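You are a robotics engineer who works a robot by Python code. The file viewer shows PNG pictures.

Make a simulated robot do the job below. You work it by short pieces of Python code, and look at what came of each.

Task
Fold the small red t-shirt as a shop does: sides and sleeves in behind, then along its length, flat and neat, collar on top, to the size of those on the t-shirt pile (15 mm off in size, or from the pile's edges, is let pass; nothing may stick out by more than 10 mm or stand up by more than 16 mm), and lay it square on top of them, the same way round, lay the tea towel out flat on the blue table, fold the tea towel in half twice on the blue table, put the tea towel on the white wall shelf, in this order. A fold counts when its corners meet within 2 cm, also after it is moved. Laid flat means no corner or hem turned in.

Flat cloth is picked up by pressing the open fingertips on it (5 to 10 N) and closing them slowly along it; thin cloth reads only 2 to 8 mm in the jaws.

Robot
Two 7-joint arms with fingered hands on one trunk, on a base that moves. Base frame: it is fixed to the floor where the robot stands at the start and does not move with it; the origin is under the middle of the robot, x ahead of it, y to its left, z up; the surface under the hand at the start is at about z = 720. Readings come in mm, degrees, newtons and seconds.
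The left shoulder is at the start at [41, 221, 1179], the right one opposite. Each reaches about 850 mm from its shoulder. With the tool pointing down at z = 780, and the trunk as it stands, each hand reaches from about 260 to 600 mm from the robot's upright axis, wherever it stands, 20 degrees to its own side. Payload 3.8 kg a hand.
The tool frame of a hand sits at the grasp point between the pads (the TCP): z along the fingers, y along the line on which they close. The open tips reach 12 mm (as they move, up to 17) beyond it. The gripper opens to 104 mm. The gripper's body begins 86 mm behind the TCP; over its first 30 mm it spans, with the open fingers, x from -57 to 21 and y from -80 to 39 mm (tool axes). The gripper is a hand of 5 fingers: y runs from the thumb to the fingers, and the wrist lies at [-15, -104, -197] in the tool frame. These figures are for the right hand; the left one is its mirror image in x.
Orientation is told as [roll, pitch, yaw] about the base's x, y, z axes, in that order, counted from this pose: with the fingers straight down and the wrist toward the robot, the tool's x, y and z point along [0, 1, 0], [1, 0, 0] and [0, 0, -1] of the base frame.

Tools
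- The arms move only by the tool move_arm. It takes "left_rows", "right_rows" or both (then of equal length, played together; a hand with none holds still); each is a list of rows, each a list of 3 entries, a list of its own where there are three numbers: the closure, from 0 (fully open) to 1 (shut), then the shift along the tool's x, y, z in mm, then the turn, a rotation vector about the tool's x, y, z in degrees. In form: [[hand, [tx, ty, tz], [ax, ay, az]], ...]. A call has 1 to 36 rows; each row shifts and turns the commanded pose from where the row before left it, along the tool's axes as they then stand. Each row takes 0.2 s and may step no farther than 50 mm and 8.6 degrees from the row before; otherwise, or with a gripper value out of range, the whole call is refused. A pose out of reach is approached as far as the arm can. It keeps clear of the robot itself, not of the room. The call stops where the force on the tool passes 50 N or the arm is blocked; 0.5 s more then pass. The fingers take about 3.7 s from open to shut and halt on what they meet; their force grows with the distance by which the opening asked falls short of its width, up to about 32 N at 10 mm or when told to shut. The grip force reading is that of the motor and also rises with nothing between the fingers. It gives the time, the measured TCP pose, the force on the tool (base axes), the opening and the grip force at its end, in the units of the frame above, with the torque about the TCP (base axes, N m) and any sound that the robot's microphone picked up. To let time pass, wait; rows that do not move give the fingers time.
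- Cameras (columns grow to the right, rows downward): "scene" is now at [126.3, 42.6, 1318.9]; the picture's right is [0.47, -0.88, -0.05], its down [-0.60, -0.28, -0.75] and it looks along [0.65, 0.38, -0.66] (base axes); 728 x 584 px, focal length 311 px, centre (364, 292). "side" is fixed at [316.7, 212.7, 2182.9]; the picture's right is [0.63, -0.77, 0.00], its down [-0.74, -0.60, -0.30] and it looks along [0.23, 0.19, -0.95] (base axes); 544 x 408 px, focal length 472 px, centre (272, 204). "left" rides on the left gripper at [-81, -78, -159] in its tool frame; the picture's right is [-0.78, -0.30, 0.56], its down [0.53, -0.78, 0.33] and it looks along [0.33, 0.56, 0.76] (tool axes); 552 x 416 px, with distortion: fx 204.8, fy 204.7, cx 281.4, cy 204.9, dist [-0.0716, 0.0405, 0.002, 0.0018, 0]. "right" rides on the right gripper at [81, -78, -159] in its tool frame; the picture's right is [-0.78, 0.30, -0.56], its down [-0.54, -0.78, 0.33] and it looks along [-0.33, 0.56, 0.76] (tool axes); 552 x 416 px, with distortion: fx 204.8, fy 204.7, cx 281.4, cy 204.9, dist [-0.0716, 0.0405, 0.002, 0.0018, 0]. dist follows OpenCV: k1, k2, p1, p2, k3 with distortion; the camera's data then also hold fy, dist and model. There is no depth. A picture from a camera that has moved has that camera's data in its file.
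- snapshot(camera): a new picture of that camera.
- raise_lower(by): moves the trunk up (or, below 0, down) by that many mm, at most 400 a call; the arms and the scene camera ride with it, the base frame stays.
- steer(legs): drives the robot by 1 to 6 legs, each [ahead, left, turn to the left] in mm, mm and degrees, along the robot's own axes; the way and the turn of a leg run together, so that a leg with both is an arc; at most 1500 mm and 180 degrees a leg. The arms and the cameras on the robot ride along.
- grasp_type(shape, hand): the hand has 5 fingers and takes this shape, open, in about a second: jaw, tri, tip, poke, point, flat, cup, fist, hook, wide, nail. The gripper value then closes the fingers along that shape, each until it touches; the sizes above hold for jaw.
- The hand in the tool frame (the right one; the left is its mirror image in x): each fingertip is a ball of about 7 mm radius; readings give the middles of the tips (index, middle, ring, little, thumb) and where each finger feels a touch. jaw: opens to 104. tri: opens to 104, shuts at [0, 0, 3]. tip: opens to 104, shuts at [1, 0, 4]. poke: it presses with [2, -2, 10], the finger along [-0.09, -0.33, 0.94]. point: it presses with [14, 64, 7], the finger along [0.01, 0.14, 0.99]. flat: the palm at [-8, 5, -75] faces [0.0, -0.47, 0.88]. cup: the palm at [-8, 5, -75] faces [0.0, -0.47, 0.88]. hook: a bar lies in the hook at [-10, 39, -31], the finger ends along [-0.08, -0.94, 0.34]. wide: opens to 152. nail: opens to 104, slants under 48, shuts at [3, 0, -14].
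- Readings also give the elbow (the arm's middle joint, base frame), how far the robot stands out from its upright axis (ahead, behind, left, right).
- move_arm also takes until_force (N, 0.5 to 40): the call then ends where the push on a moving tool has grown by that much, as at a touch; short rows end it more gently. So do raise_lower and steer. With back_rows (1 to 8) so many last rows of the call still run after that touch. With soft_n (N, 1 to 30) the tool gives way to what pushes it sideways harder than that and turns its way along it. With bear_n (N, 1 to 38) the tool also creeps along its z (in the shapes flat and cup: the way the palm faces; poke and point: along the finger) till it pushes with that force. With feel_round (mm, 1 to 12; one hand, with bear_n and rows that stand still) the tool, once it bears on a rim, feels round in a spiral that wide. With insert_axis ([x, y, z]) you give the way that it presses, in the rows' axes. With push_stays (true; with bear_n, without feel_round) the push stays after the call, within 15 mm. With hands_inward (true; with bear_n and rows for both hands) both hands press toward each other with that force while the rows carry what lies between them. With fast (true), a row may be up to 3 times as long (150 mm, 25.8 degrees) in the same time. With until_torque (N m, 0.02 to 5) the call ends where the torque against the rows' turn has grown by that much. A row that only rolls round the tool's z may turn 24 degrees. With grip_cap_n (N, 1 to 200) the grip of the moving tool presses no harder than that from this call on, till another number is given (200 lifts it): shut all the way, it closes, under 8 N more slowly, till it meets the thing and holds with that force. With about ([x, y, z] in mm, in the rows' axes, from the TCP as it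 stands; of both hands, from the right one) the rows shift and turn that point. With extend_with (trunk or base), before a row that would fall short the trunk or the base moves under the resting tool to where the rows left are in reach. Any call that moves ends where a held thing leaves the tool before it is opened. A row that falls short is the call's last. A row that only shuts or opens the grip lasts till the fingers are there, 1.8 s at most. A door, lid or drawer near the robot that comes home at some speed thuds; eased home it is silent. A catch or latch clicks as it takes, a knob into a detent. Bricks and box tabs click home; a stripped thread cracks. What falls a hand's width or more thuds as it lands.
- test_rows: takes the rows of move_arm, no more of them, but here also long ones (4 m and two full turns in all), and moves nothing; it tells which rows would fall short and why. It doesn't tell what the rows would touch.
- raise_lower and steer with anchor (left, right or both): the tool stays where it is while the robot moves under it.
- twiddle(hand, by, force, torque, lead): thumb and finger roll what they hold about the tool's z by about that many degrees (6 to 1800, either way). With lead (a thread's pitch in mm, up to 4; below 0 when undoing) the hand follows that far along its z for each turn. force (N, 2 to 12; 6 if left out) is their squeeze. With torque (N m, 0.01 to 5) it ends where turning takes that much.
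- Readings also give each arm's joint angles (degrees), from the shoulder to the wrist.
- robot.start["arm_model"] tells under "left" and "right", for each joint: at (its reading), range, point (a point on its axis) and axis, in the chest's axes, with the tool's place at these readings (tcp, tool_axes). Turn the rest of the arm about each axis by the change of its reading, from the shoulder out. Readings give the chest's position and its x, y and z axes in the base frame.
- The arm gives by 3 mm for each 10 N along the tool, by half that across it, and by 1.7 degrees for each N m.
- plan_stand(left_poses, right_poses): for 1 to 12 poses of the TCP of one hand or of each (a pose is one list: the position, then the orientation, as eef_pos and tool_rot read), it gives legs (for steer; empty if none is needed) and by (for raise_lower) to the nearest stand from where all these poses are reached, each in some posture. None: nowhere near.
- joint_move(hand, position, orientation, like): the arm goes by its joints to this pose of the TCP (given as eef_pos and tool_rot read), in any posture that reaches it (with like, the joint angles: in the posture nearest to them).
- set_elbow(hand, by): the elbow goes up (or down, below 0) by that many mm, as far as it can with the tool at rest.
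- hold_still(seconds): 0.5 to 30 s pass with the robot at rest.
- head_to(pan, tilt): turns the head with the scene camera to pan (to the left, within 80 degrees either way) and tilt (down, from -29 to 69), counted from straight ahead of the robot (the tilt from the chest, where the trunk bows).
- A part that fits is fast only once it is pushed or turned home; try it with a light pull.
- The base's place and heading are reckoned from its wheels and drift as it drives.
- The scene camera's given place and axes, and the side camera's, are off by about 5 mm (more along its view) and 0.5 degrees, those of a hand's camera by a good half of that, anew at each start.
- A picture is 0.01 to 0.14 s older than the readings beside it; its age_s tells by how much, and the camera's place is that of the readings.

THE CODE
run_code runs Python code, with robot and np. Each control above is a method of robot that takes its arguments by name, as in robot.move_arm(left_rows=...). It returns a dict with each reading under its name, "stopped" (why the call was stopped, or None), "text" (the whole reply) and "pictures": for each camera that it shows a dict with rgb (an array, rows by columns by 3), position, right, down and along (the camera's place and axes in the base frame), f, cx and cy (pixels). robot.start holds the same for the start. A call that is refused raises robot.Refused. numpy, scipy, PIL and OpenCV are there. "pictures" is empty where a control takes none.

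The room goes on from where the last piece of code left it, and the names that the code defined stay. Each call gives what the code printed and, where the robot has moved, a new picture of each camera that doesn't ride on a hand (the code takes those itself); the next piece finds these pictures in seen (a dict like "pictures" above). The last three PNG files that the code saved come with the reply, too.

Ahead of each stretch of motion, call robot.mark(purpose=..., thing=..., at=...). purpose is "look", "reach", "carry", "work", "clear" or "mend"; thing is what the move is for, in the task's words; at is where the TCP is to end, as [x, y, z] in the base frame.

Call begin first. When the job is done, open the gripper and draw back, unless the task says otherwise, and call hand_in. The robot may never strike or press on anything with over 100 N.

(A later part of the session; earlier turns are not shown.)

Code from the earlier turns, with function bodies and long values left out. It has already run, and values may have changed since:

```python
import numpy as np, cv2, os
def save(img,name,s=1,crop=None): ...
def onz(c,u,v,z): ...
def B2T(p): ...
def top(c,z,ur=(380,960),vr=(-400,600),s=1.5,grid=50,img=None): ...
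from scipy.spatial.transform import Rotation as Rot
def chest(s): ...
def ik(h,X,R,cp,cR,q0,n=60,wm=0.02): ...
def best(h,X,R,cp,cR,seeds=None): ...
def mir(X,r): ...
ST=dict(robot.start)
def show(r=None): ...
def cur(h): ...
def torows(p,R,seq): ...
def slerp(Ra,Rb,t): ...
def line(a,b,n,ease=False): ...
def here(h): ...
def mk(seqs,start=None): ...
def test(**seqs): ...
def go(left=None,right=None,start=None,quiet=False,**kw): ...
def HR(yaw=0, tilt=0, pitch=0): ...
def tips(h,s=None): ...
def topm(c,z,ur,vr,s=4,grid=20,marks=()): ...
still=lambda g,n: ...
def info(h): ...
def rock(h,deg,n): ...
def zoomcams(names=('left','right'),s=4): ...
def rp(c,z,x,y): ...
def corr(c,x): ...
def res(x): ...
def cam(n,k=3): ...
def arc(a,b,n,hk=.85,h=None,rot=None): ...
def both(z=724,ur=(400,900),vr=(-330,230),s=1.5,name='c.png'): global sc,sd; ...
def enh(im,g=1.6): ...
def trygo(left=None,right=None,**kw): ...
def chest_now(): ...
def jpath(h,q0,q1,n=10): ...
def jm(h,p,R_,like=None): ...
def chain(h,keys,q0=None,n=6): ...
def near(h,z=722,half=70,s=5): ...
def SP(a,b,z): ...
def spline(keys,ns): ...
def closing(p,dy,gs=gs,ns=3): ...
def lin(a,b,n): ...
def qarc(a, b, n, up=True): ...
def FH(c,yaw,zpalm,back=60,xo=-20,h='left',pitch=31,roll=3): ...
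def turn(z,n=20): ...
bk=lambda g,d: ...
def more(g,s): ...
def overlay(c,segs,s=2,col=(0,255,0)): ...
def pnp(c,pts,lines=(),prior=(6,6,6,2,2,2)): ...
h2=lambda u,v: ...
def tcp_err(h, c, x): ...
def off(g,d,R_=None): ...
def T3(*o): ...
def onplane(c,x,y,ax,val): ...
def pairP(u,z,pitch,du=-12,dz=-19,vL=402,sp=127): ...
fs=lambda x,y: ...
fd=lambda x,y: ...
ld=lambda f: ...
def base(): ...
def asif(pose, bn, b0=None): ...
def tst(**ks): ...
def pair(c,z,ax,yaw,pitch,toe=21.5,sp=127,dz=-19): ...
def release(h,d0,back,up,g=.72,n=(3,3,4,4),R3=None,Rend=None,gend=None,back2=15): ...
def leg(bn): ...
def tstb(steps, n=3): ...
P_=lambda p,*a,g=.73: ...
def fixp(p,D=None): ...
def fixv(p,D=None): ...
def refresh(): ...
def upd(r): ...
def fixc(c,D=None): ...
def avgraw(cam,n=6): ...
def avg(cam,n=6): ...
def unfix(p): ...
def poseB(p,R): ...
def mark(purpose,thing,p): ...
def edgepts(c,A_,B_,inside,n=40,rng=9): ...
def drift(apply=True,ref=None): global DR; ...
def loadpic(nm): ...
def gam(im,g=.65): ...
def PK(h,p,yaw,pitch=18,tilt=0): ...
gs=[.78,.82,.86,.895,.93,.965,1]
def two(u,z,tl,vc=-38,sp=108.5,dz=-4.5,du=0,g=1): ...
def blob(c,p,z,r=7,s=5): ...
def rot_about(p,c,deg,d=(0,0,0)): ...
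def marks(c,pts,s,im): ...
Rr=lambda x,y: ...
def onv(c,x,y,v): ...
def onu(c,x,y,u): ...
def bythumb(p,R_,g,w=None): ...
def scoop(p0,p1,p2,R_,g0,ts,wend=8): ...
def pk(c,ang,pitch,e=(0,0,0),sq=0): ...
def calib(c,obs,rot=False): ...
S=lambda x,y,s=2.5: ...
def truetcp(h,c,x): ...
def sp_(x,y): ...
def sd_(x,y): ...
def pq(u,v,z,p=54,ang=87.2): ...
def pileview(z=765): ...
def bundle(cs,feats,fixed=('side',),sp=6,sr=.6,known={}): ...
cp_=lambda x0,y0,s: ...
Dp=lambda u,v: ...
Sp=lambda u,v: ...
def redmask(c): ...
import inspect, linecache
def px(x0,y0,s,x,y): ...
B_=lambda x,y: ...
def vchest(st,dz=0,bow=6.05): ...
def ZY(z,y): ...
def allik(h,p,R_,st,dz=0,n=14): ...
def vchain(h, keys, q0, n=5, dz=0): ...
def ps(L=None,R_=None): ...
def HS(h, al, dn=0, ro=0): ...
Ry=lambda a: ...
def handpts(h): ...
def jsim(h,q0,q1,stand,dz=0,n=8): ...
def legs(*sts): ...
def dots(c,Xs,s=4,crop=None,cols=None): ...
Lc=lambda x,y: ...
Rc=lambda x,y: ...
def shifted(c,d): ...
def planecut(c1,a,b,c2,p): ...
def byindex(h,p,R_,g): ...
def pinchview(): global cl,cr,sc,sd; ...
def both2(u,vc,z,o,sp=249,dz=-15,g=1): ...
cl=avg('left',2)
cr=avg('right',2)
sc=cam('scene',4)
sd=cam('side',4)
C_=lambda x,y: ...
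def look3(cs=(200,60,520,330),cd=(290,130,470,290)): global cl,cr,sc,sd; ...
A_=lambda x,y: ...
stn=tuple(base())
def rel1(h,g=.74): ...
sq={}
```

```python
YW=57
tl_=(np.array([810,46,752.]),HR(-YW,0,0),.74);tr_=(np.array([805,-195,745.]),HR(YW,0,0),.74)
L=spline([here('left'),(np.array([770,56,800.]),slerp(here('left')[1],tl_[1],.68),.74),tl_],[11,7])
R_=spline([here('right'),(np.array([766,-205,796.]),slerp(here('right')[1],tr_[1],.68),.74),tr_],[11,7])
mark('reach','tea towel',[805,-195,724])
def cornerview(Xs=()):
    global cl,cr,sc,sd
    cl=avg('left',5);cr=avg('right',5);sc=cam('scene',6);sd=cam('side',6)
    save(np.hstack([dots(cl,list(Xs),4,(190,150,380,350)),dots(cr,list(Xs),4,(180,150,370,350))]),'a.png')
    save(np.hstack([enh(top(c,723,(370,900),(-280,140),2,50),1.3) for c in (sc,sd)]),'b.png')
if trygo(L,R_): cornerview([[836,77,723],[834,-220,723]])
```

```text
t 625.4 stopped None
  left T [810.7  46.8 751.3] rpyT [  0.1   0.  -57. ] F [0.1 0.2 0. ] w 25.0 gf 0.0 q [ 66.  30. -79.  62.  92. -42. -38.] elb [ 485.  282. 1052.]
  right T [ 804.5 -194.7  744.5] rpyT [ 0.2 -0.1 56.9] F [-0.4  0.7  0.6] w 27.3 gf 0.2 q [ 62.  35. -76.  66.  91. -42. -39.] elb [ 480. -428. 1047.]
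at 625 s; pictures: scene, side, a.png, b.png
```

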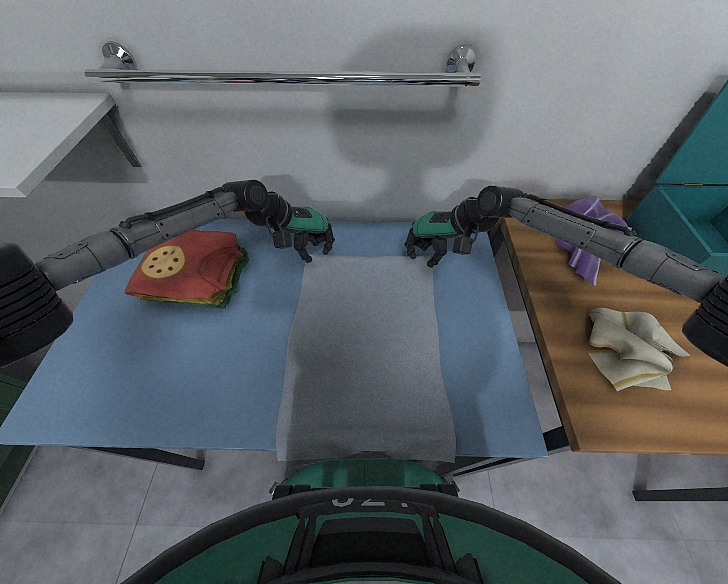

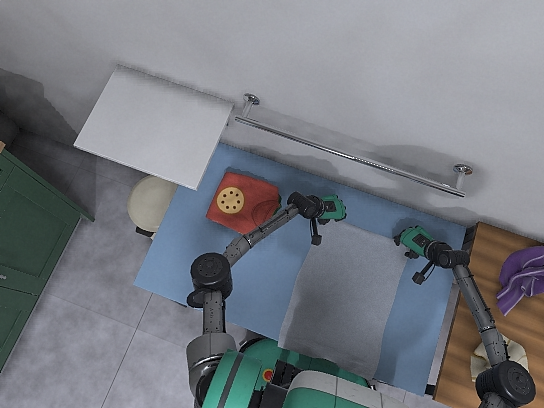

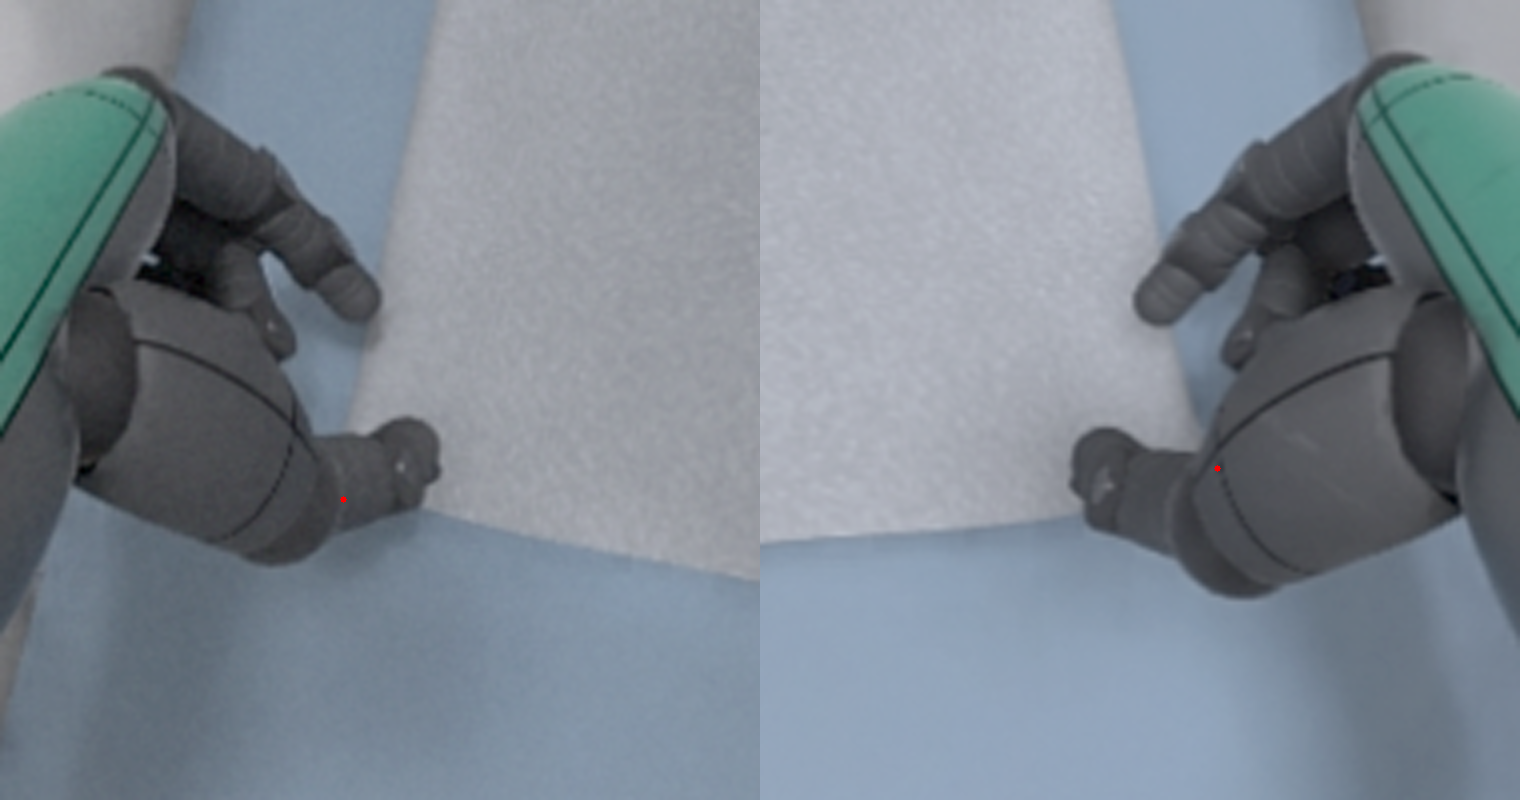

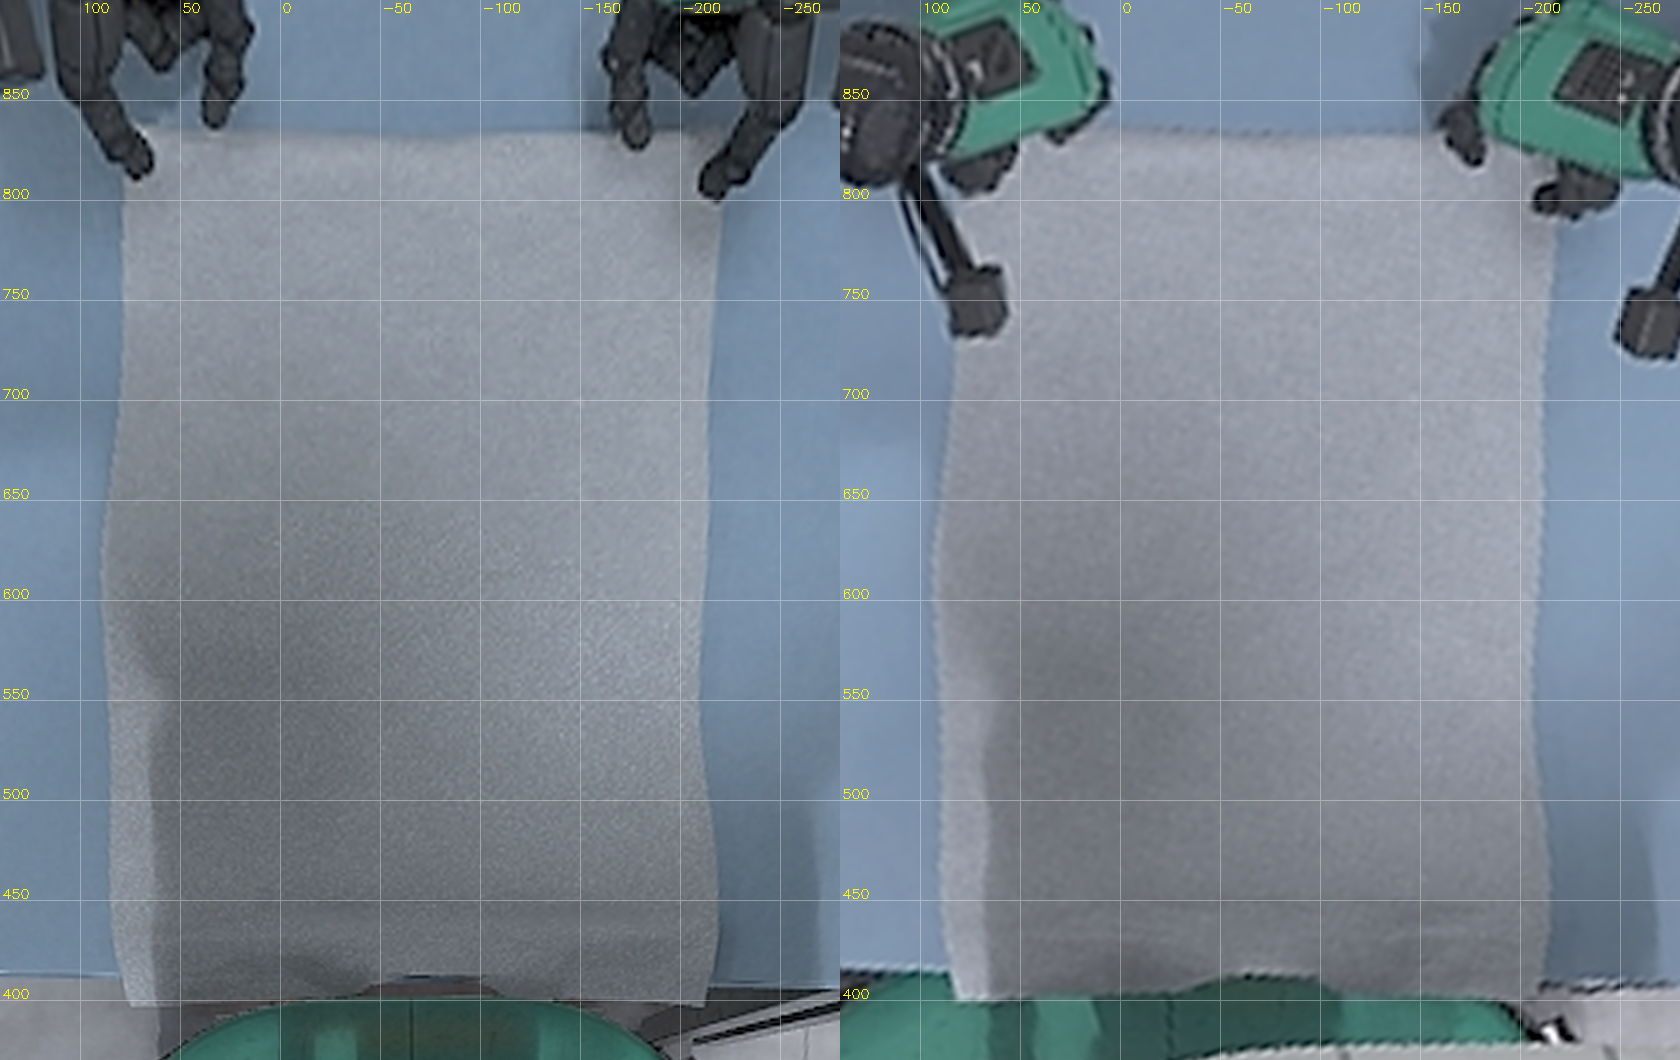

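```python
a=(np.array([806,46,739.]),tl_[1],.74);b=(np.array([804,-195,731.]),tr_[1],.74)
go(line(here('left'),a,3,True),line(here('right'),b,3,True),quiet=True)
mark('work','tea towel',[842,-195,724])
r=go([a]*5,[b]*5,bear_n=3)
a=here('left');b=here('right')
r=go(line(a,off(a,[38,0,0]),8,True),line(b,off(b,[38,0,0]),8,True),bear_n=3)
cornerview()
```

```text
t 627.9 stopped None
  left T [806.4  45.3 735.9] rpyT [  0.2  -0.3 -56.9] F [-0.2 -0.   3.9] w 25.4 gf 0.1 q [ 64.  29. -79.  60.  92. -40. -40.] elb [ 483.  277. 1044.]
  right T [ 803.2 -194.2  731.3] rpyT [-0.1  0.  57.2] F [-0.1  0.4  2.8] w 27.3 gf 0.0 q [ 61.  34. -76.  63.  92. -41. -41.] elb [ 479. -422. 1041.]
t 629.9 stopped None
  left T [843.6  46.5 735.8] rpyT [  0.1  -0.2 -56.8] F [-0.3  0.1  2.5] w 26.1 gf 0.2 q [ 65.  20. -74.  42.  96. -44. -52.] elb [ 502.  231. 1044.]
  right T [ 842.1 -194.2  731.1] rpyT [ 0.   0.1 57.2] F [-1.   0.2  3.2] w 25.7 gf 0.1 q [ 63.  24. -72.  46.  96. -45. -52.] elb [ 501. -376. 1040.]
at 630 s; pictures: scene, side, a.png, b.png
```

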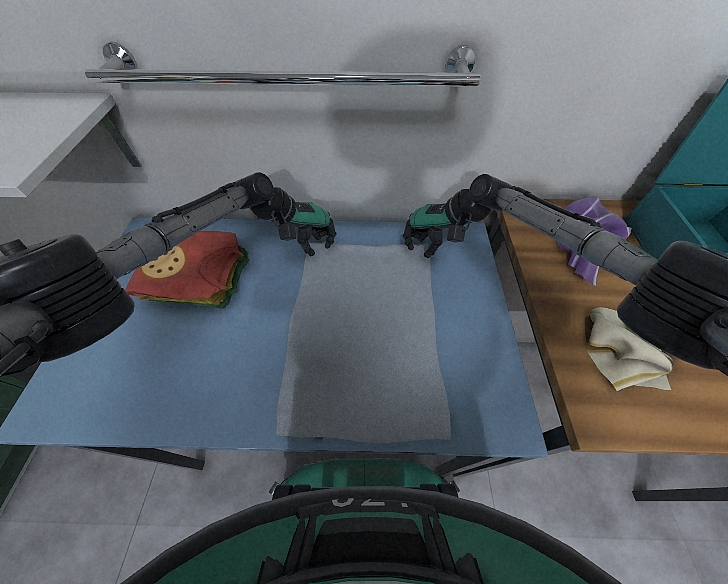

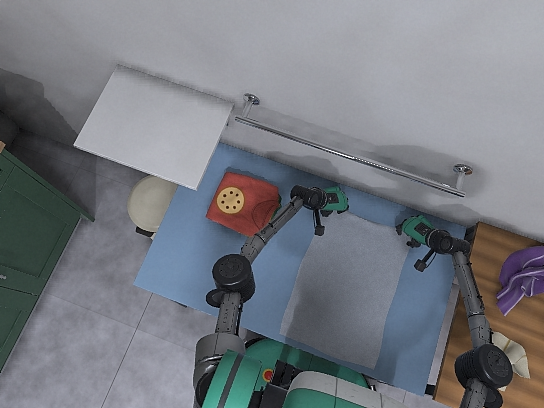

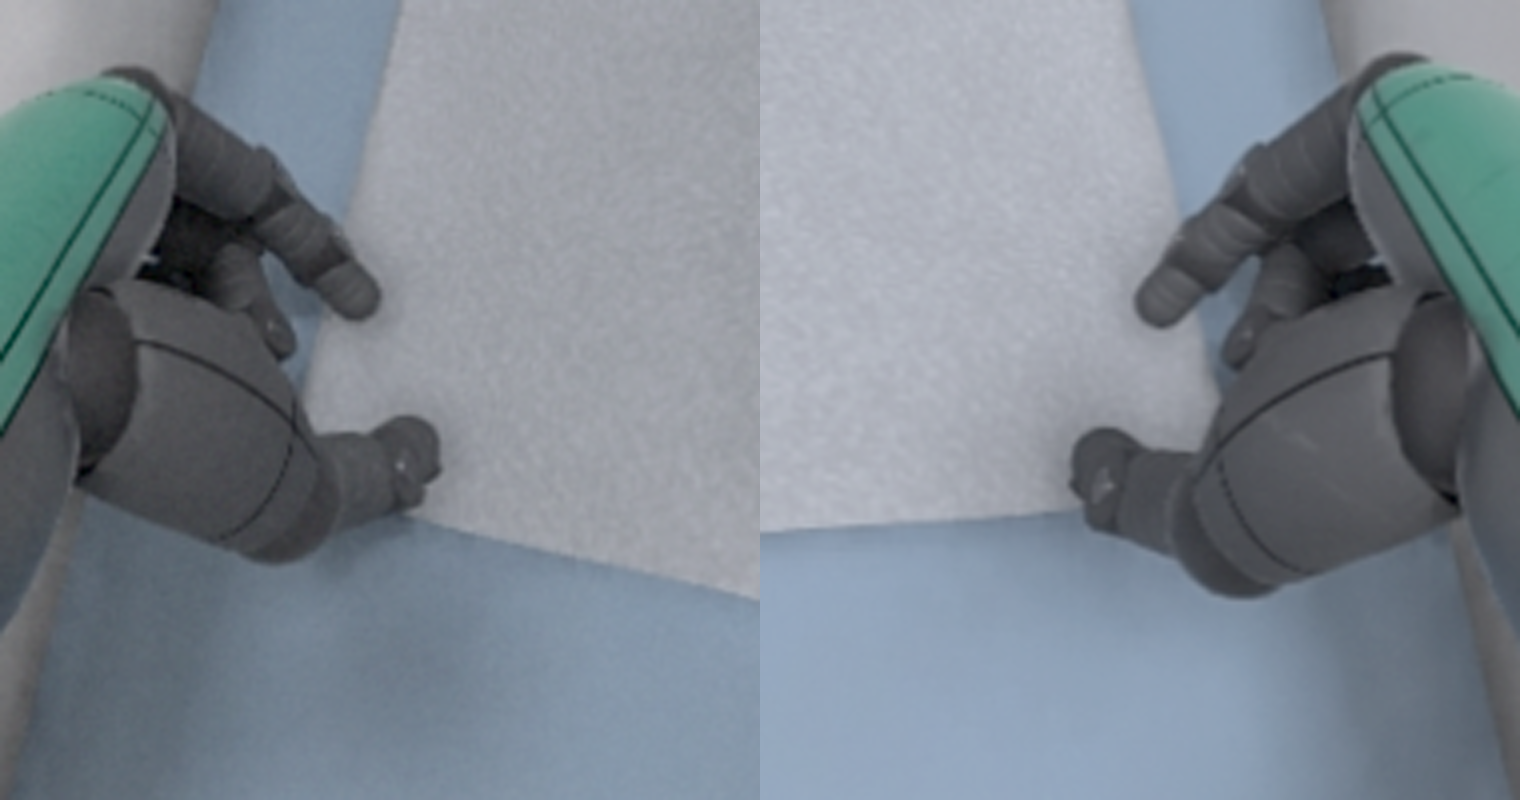

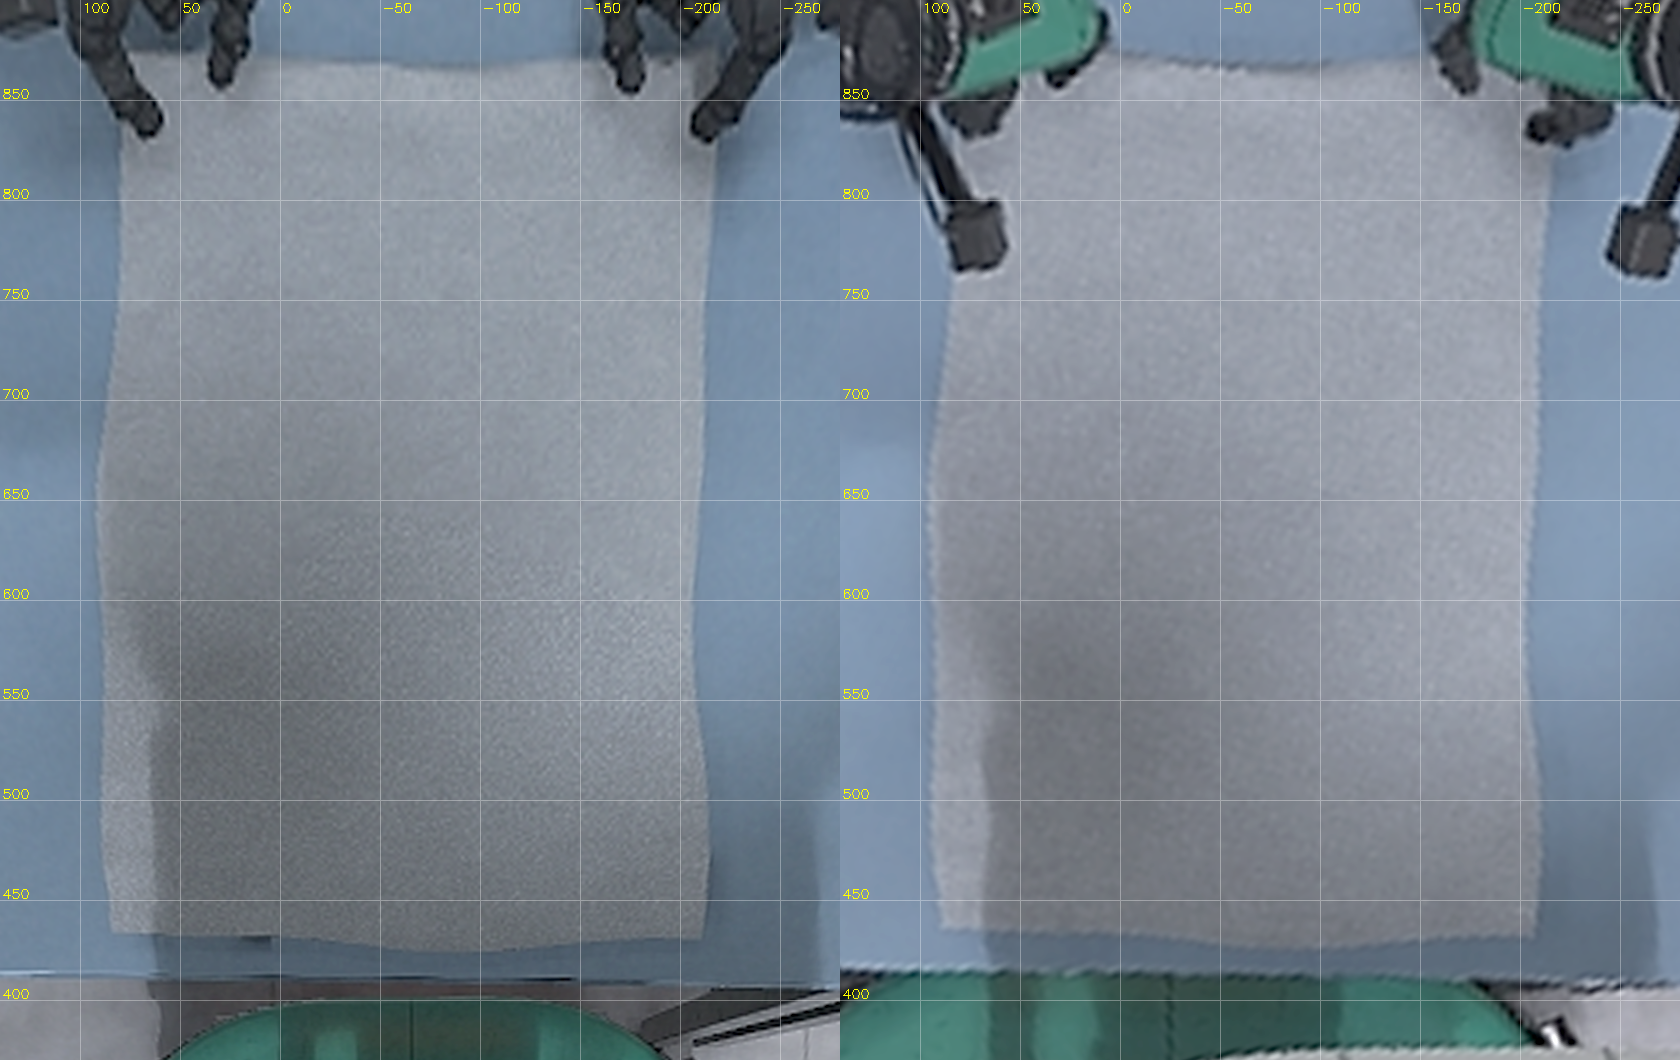

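```python
def rel_edges(h,c,pts,crop,s,x0=0):
    t=tips(h)[[0,4]];z=t[:,2].mean()-7
    # correct the camera by the seen index tip later; here plain told geometry
    return [B2T(onz(c,*px(crop[0],crop[1],s,x-x0,y),z)).round(1) for x,y in pts],t.round(1)
print(rel_edges('left',cl,[(402,5),(350,205),(318,340),(304,400),(415,517),(600,562),(755,598),(358,297)],(190,150),4))
print(rel_edges('right',cr,[(1130,5),(1180,230),(1205,350),(1218,400),(1070,511),(900,524),(765,533),(1158,303)],(180,150),4,760))
for h,c,p,cr0 in (('left',cl,(358,297),(190,150)),('right',cr,(1158-760,303),(180,150))):
    print(h,'index seen at',B2T(onz(c,*px(*cr0,4,*p),tips(h)[0,2])).round(1),'told',tips(h)[0].round(1))
PL=here('left');PR=here('right')
mark('clear','tea towel',PR[0]+[0,0,55])
go(line(PL,off(PL,[-4,0,55]),4,True),line(PR,off(PR,[-4,0,55]),4,True),quiet=True)
upd(robot.hold_still(seconds=2))
cornerview()
```

```text
([array([866., -65., 725.]), array([871.,  -1., 725.]), array([872.9,  37.6, 725. ]), array([873.7,  53.7, 725. ]), array([834.8,  76.5, 725. ]), array([791.2,  77.6, 725. ]), array([762.6,  78. , 725. ]), array([862.3,  25.3, 725. ])], array([[854.6,  29.5, 731.6],
       [832.3,  64.6, 732.4]]))
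([array([862.3, -85.3, 721.2]), array([ 865.3, -156.1,  721.2]), array([ 866.1, -189.4,  721.2]), array([ 867.2, -202.6,  721.2]), array([ 820.4, -222.5,  721.2]), array([ 783.1, -218.8,  721.2]), array([ 758.6, -216.2,  721.2]), array([ 853.7, -176.3,  721.2])], array([[ 853. , -177. ,  727.3],
       [ 829.9, -212.1,  729. ]]))
left index seen at [857.3  27.  731.6] told [854.6  29.5 731.6]
right index seen at [ 849.3 -177.8  727.3] told [ 853.  -177.   727.3]
at 633 s; pictures: scene, side, a.png, b.png
```

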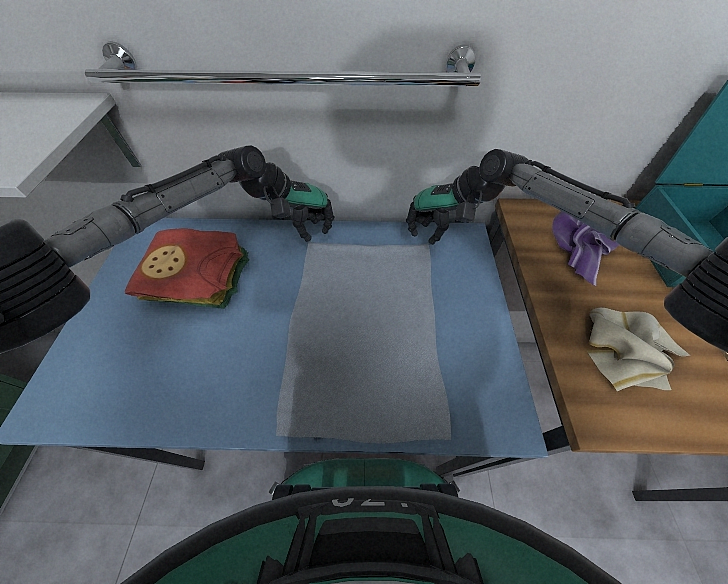

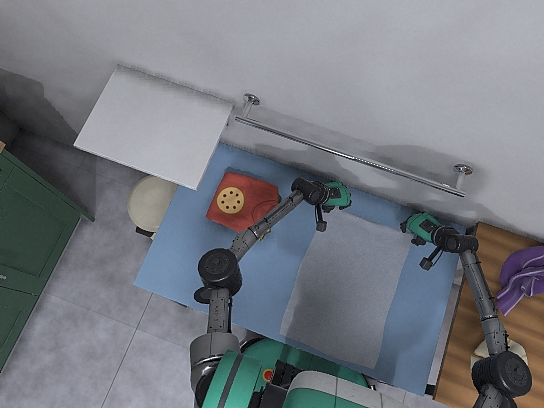

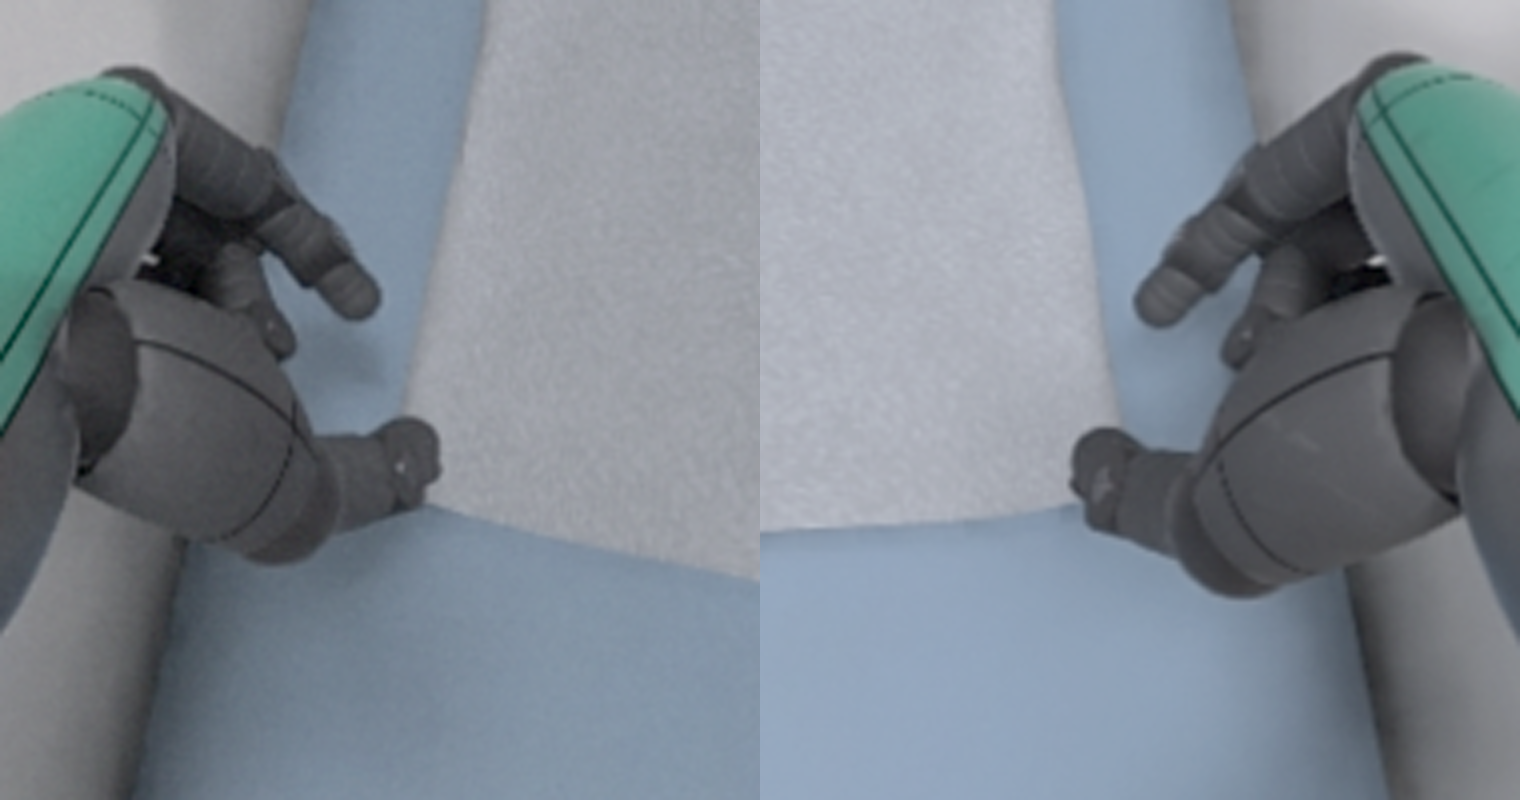

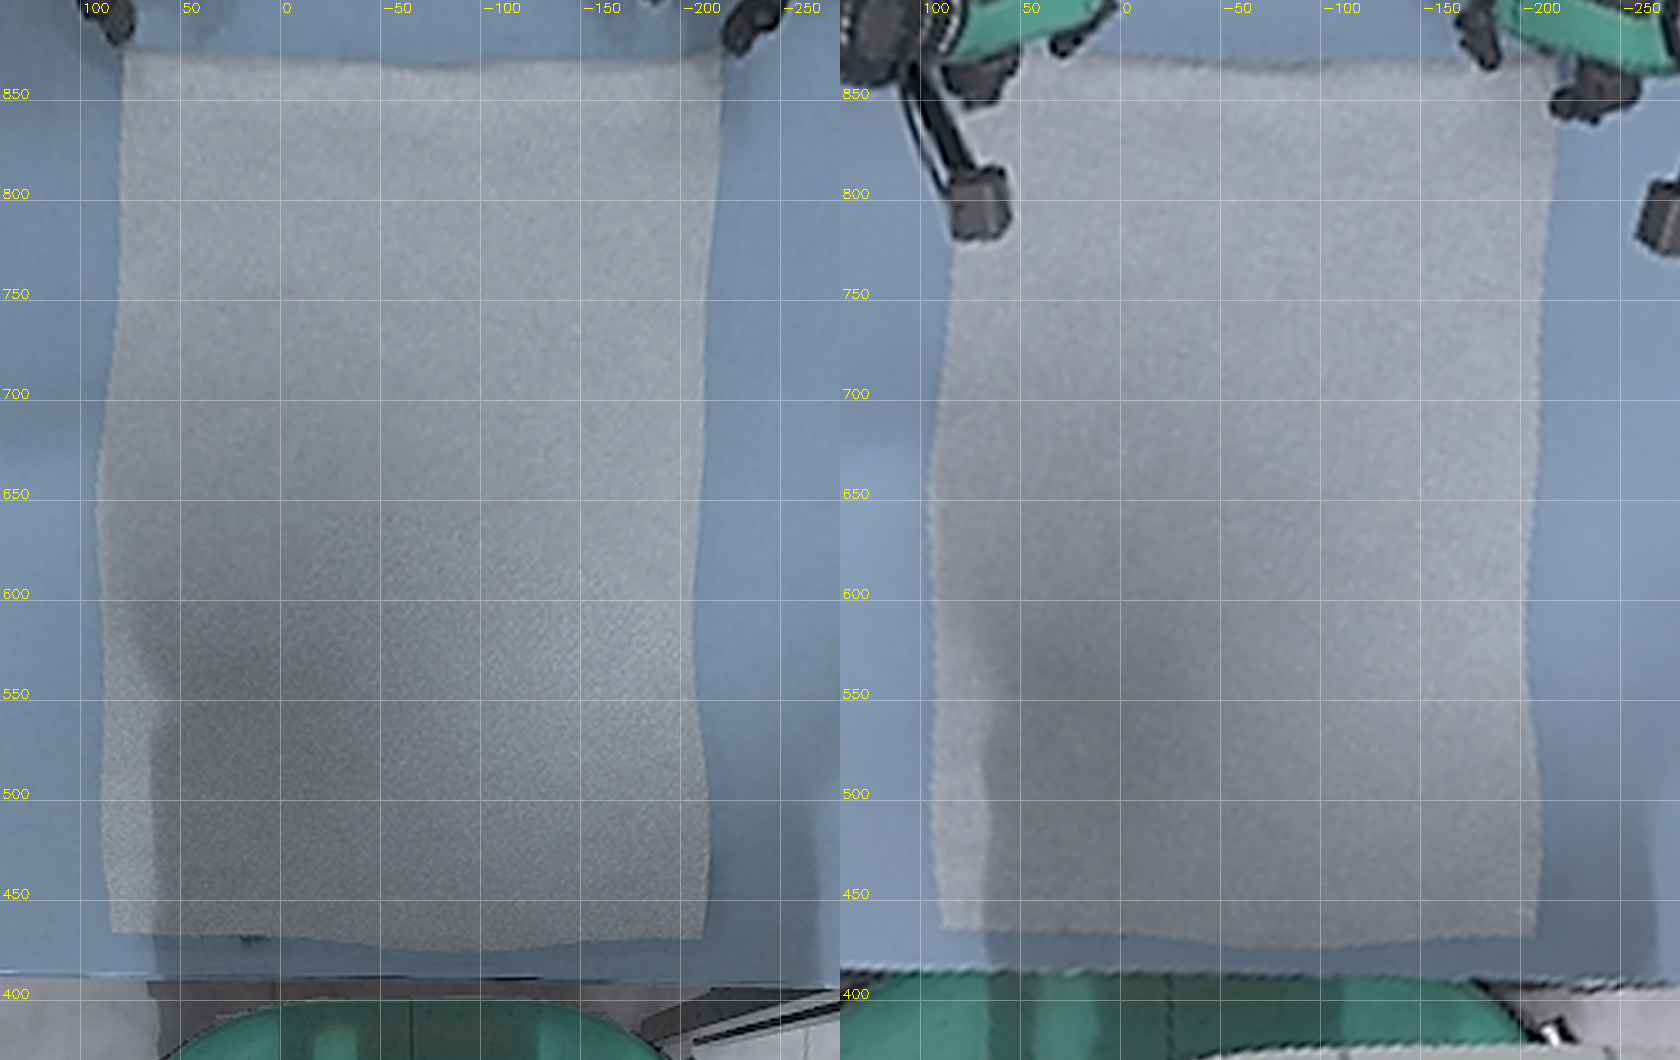

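```python
cl=avg('left',12);cr=avg('right',12);sc=cam('scene',16);sd=cam('side',16)
def st_(im,lo=2,hi=98):
    a,b=np.percentile(im,(lo,hi));return np.clip((im.astype(float)-a)/(b-a)*255,0,255).astype(np.uint8)
save(np.hstack([st_(cl['rgb'][0:300,230:420]),st_(cr['rgb'][0:300,140:330])]),'a.png',4)
save(st_(sc['rgb'][236:275,295:445],5,100),'b.png',10)
save(st_(sd['rgb'][200:255,315:420],8,100),'c.png',12)
```

```text
at 633 s; pictures: a.png, b.png, c.png
```

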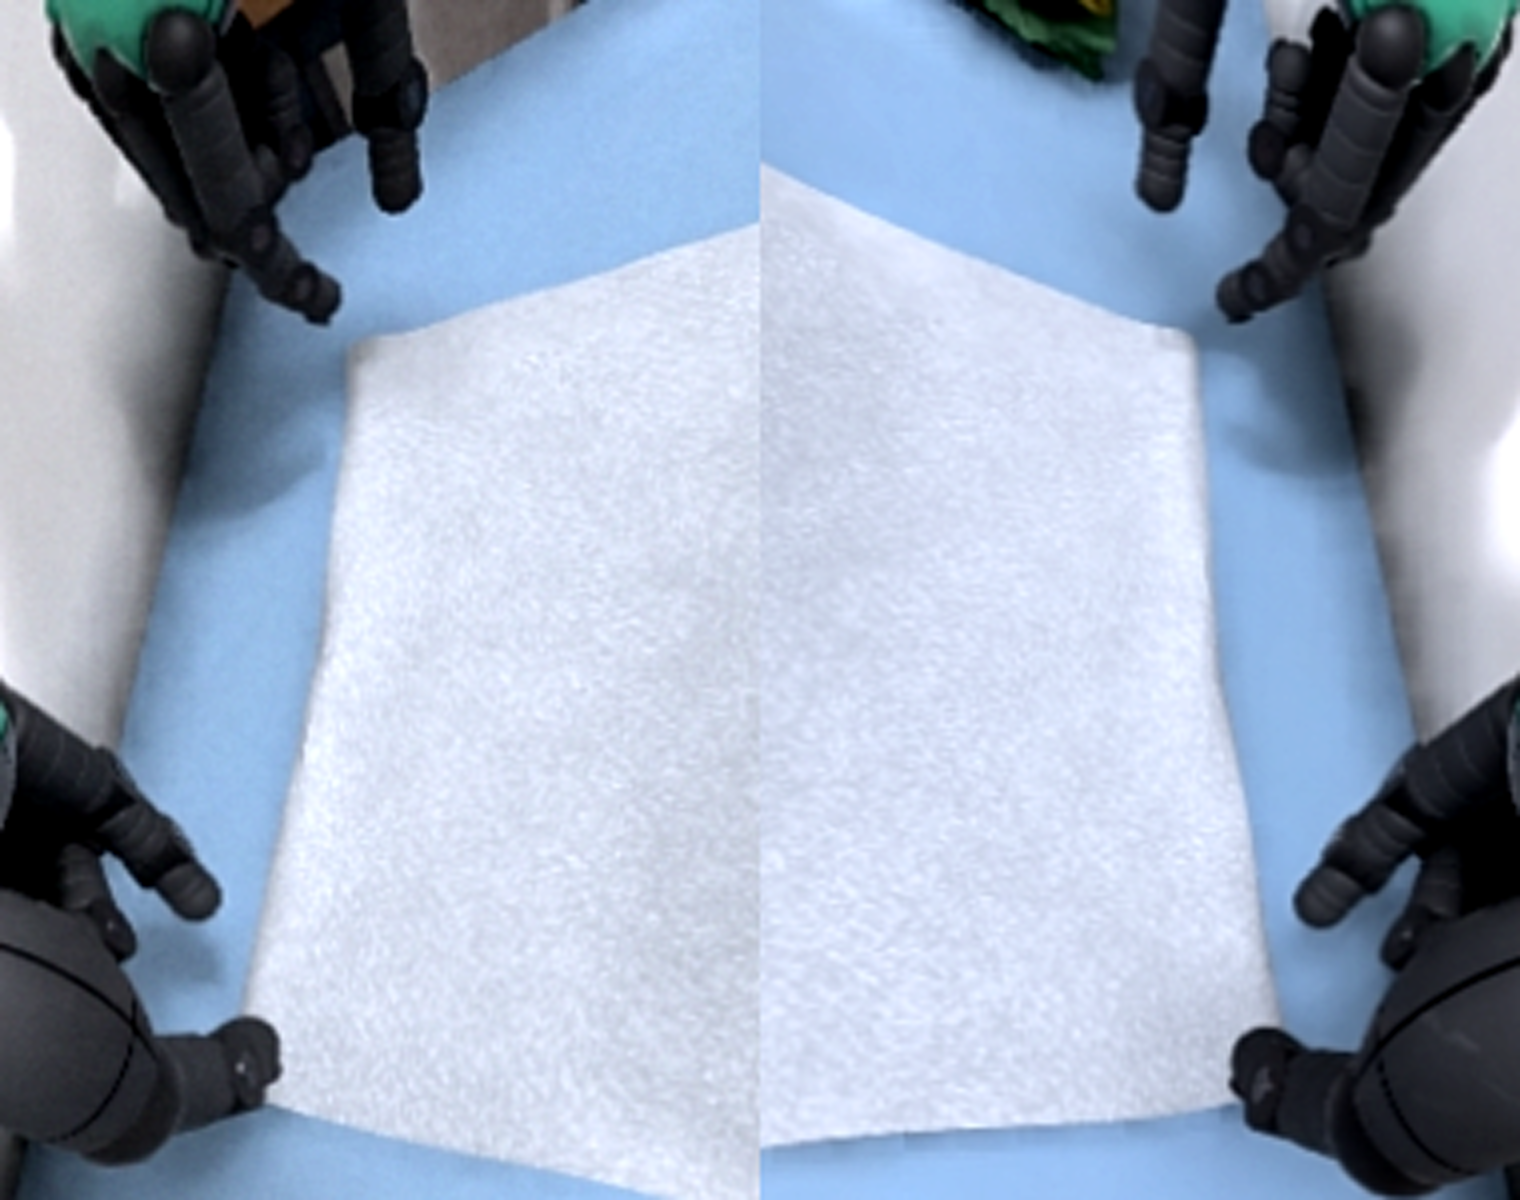

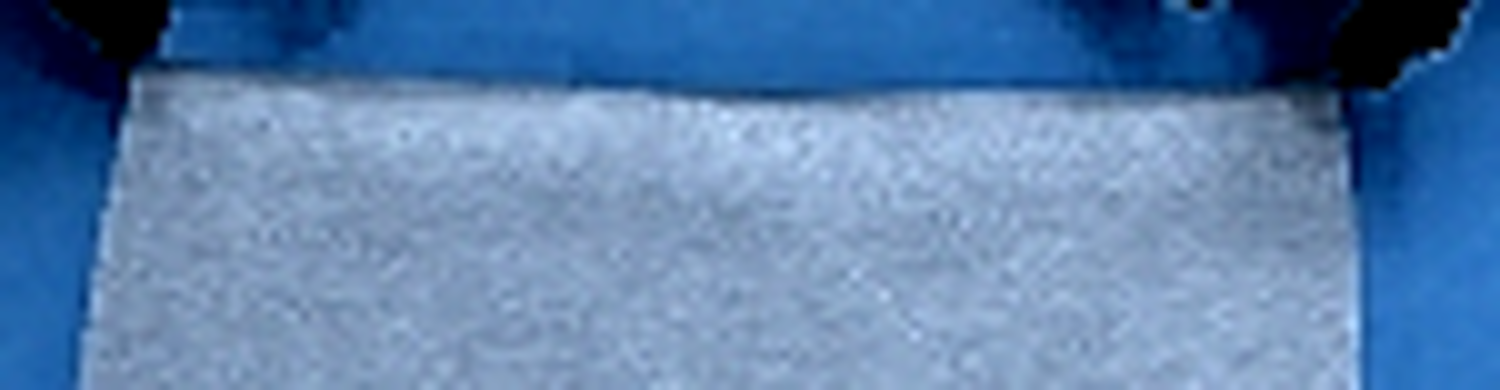

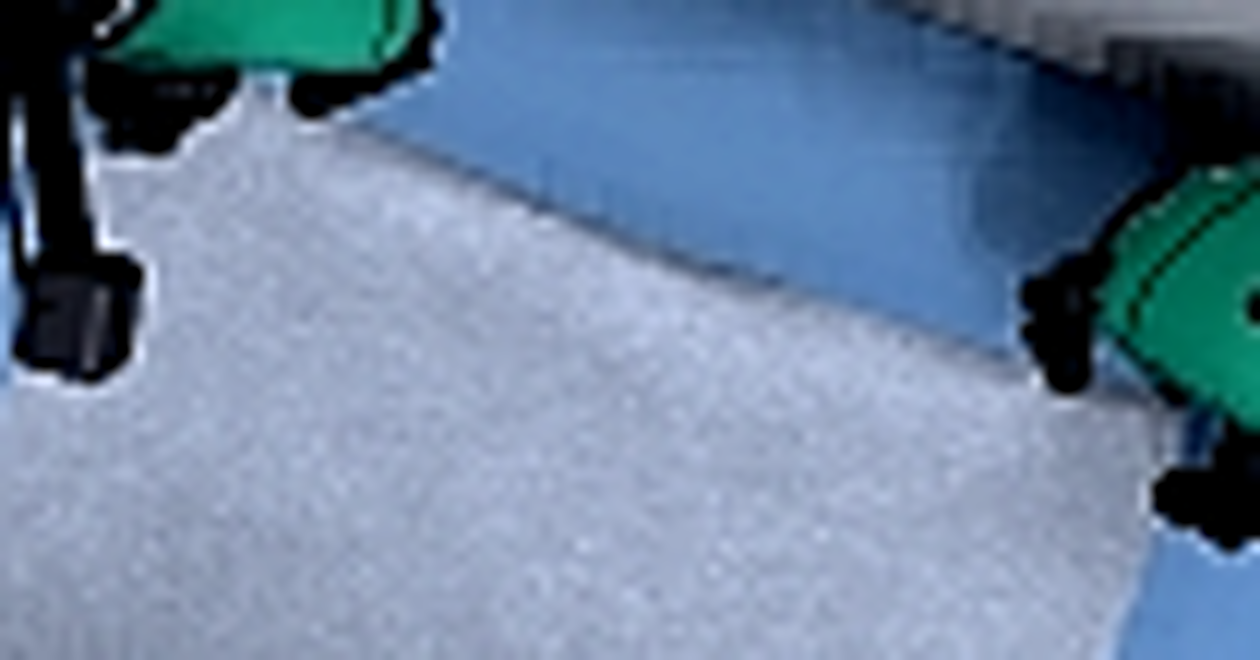

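```python
mark('mend','tea towel',[831,-192,730])
r=upd(robot.raise_lower(by=-100,anchor='both'));show();print(ST['chest position'],np.round(ST['chest axes'],3),ST['trunk travel left (down, up)'],ST['stands out'])
drift(apply=False)
a=(np.array([834,47,741.]),HR(-76,0,0),.74);b=(np.array([831,-192,736.]),HR(76,0,0),.74)
print(tst(left=[a,off(a,[30,0,0],HR(-60,0,0))],right=[b,off(b,[30,0,0],HR(60,0,0))]))
```

```text
t 635.5 stopped None
  left T [840.7  46.2 790.6] rpyT [ -0.1   0.2 -56.9] F [-0.1  0.3  0. ] w 26.1 gf 0.1 q [ 84.  39. -74.  80.  88. -56. -23.] elb [521. 322. 996.]
  right T [ 837.9 -194.3  785.1] rpyT [ 0.1 -0.1 57.3] F [-0.3  0.5  0.1] w 25.4 gf 0.0 q [ 80.  44. -71.  82.  88. -56. -25.] elb [ 514. -464.  990.]
[ 261.1818039    23.38418418 1080.4       ] [[ 0.913  0.336 -0.231]
 [-0.345  0.939  0.   ]
 [ 0.217  0.08   0.973]] [-158.0, 299.0] [690.0, 380.0, 460.0, 480.0]
drift [-7.63 -1.77 -0.58] n 90 mad 1.09
every row is in reach
at 635 s; pictures: scene, side
```

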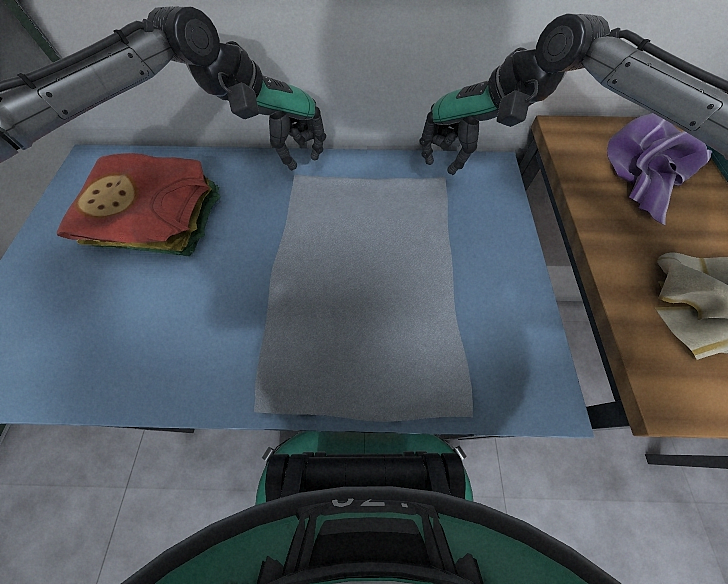

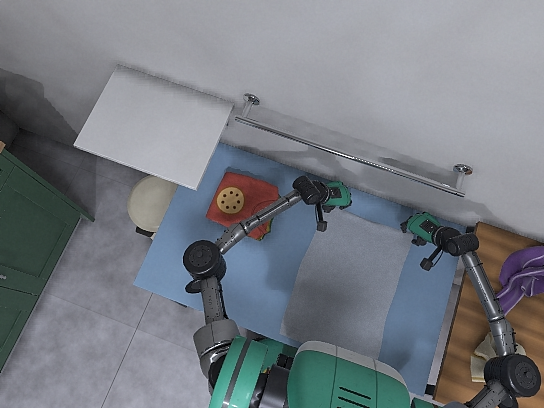

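```python
print(gs)
go(line(here('left'),a,5,True),line(here('right'),b,5,True),quiet=True)
r=go([a]*5,[b]*5,bear_n=6)
a1=here('left');b1=here('right')
r=go(closing(a1,11),closing(b1,11),bear_n=6);info('left');info('right')
def handviews(z=4):
    global cl,cr,sc,sd
    cl=avg('left',5);cr=avg('right',5);sc=cam('scene',6);sd=cam('side',6)
    save(np.hstack([enh(cl['rgb'][0:330,200:420]),enh(cr['rgb'][0:330,140:360])]),'a.png',3.5)
    save(dots(sc,[],5,(230,110,510,260)),'b.png')
handviews()
```

```text
[0.78, 0.82, 0.86, 0.895, 0.93, 0.965, 1]
t 638.5 stopped None
  left T [833.6  46.  734.9] rpyT [  0.3   0.  -76.2] F [-0.   0.9  6.9] w 25.7 gf 0.1 q [ 78.  32. -71.  66.  98. -61. -54.] elb [529. 293. 968.]
  right T [ 831.4 -191.7  730.3] rpyT [-0.3  0.1 75.9] F [-0.2 -0.   5.8] w 30.0 gf 5.2 q [ 76.  37. -69.  69.  98. -61. -55.] elb [ 525. -436.  965.]
t 640.9 stopped None
  left T [836.2  36.2 733. ] rpyT [  0.3   0.1 -76. ] F [-0.6  2.1  7.1] w 7.0 gf 32.2 q [ 78.  31. -71.  65.  97. -61. -54.] elb [532. 286. 967.]
  right T [ 833.8 -181.4  729.4] rpyT [-0.2 -0.1 75.9] F [-0.5 -0.8  6.1] w 7.8 gf 31.8 q [ 76.  36. -69.  68.  97. -61. -54.] elb [ 528. -428.  963.]
  left Ftool [-0.1 -2.2 -7.1] Mtool [-0.076 -0.085  0.01 ] tips [[-2.4, 5.8, 1.9], [-1.5, -6.8, 0.4]] tipz [731.1 732.6] touch [[-5.1, 6.9, 10.7], None, None, None, None]
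  right Ftool [ 0.3 -0.9 -6.1] Mtool [ 0.063 -0.035  0.04 ] tips [[1.5, 8.6, 2.8], [1.0, -5.5, 1.4]] tipz [726.6 728. ] touch [[4.3, 7.9, 11.1], None, None, None, None]
at 641 s; pictures: scene, side, a.png, b.png
```

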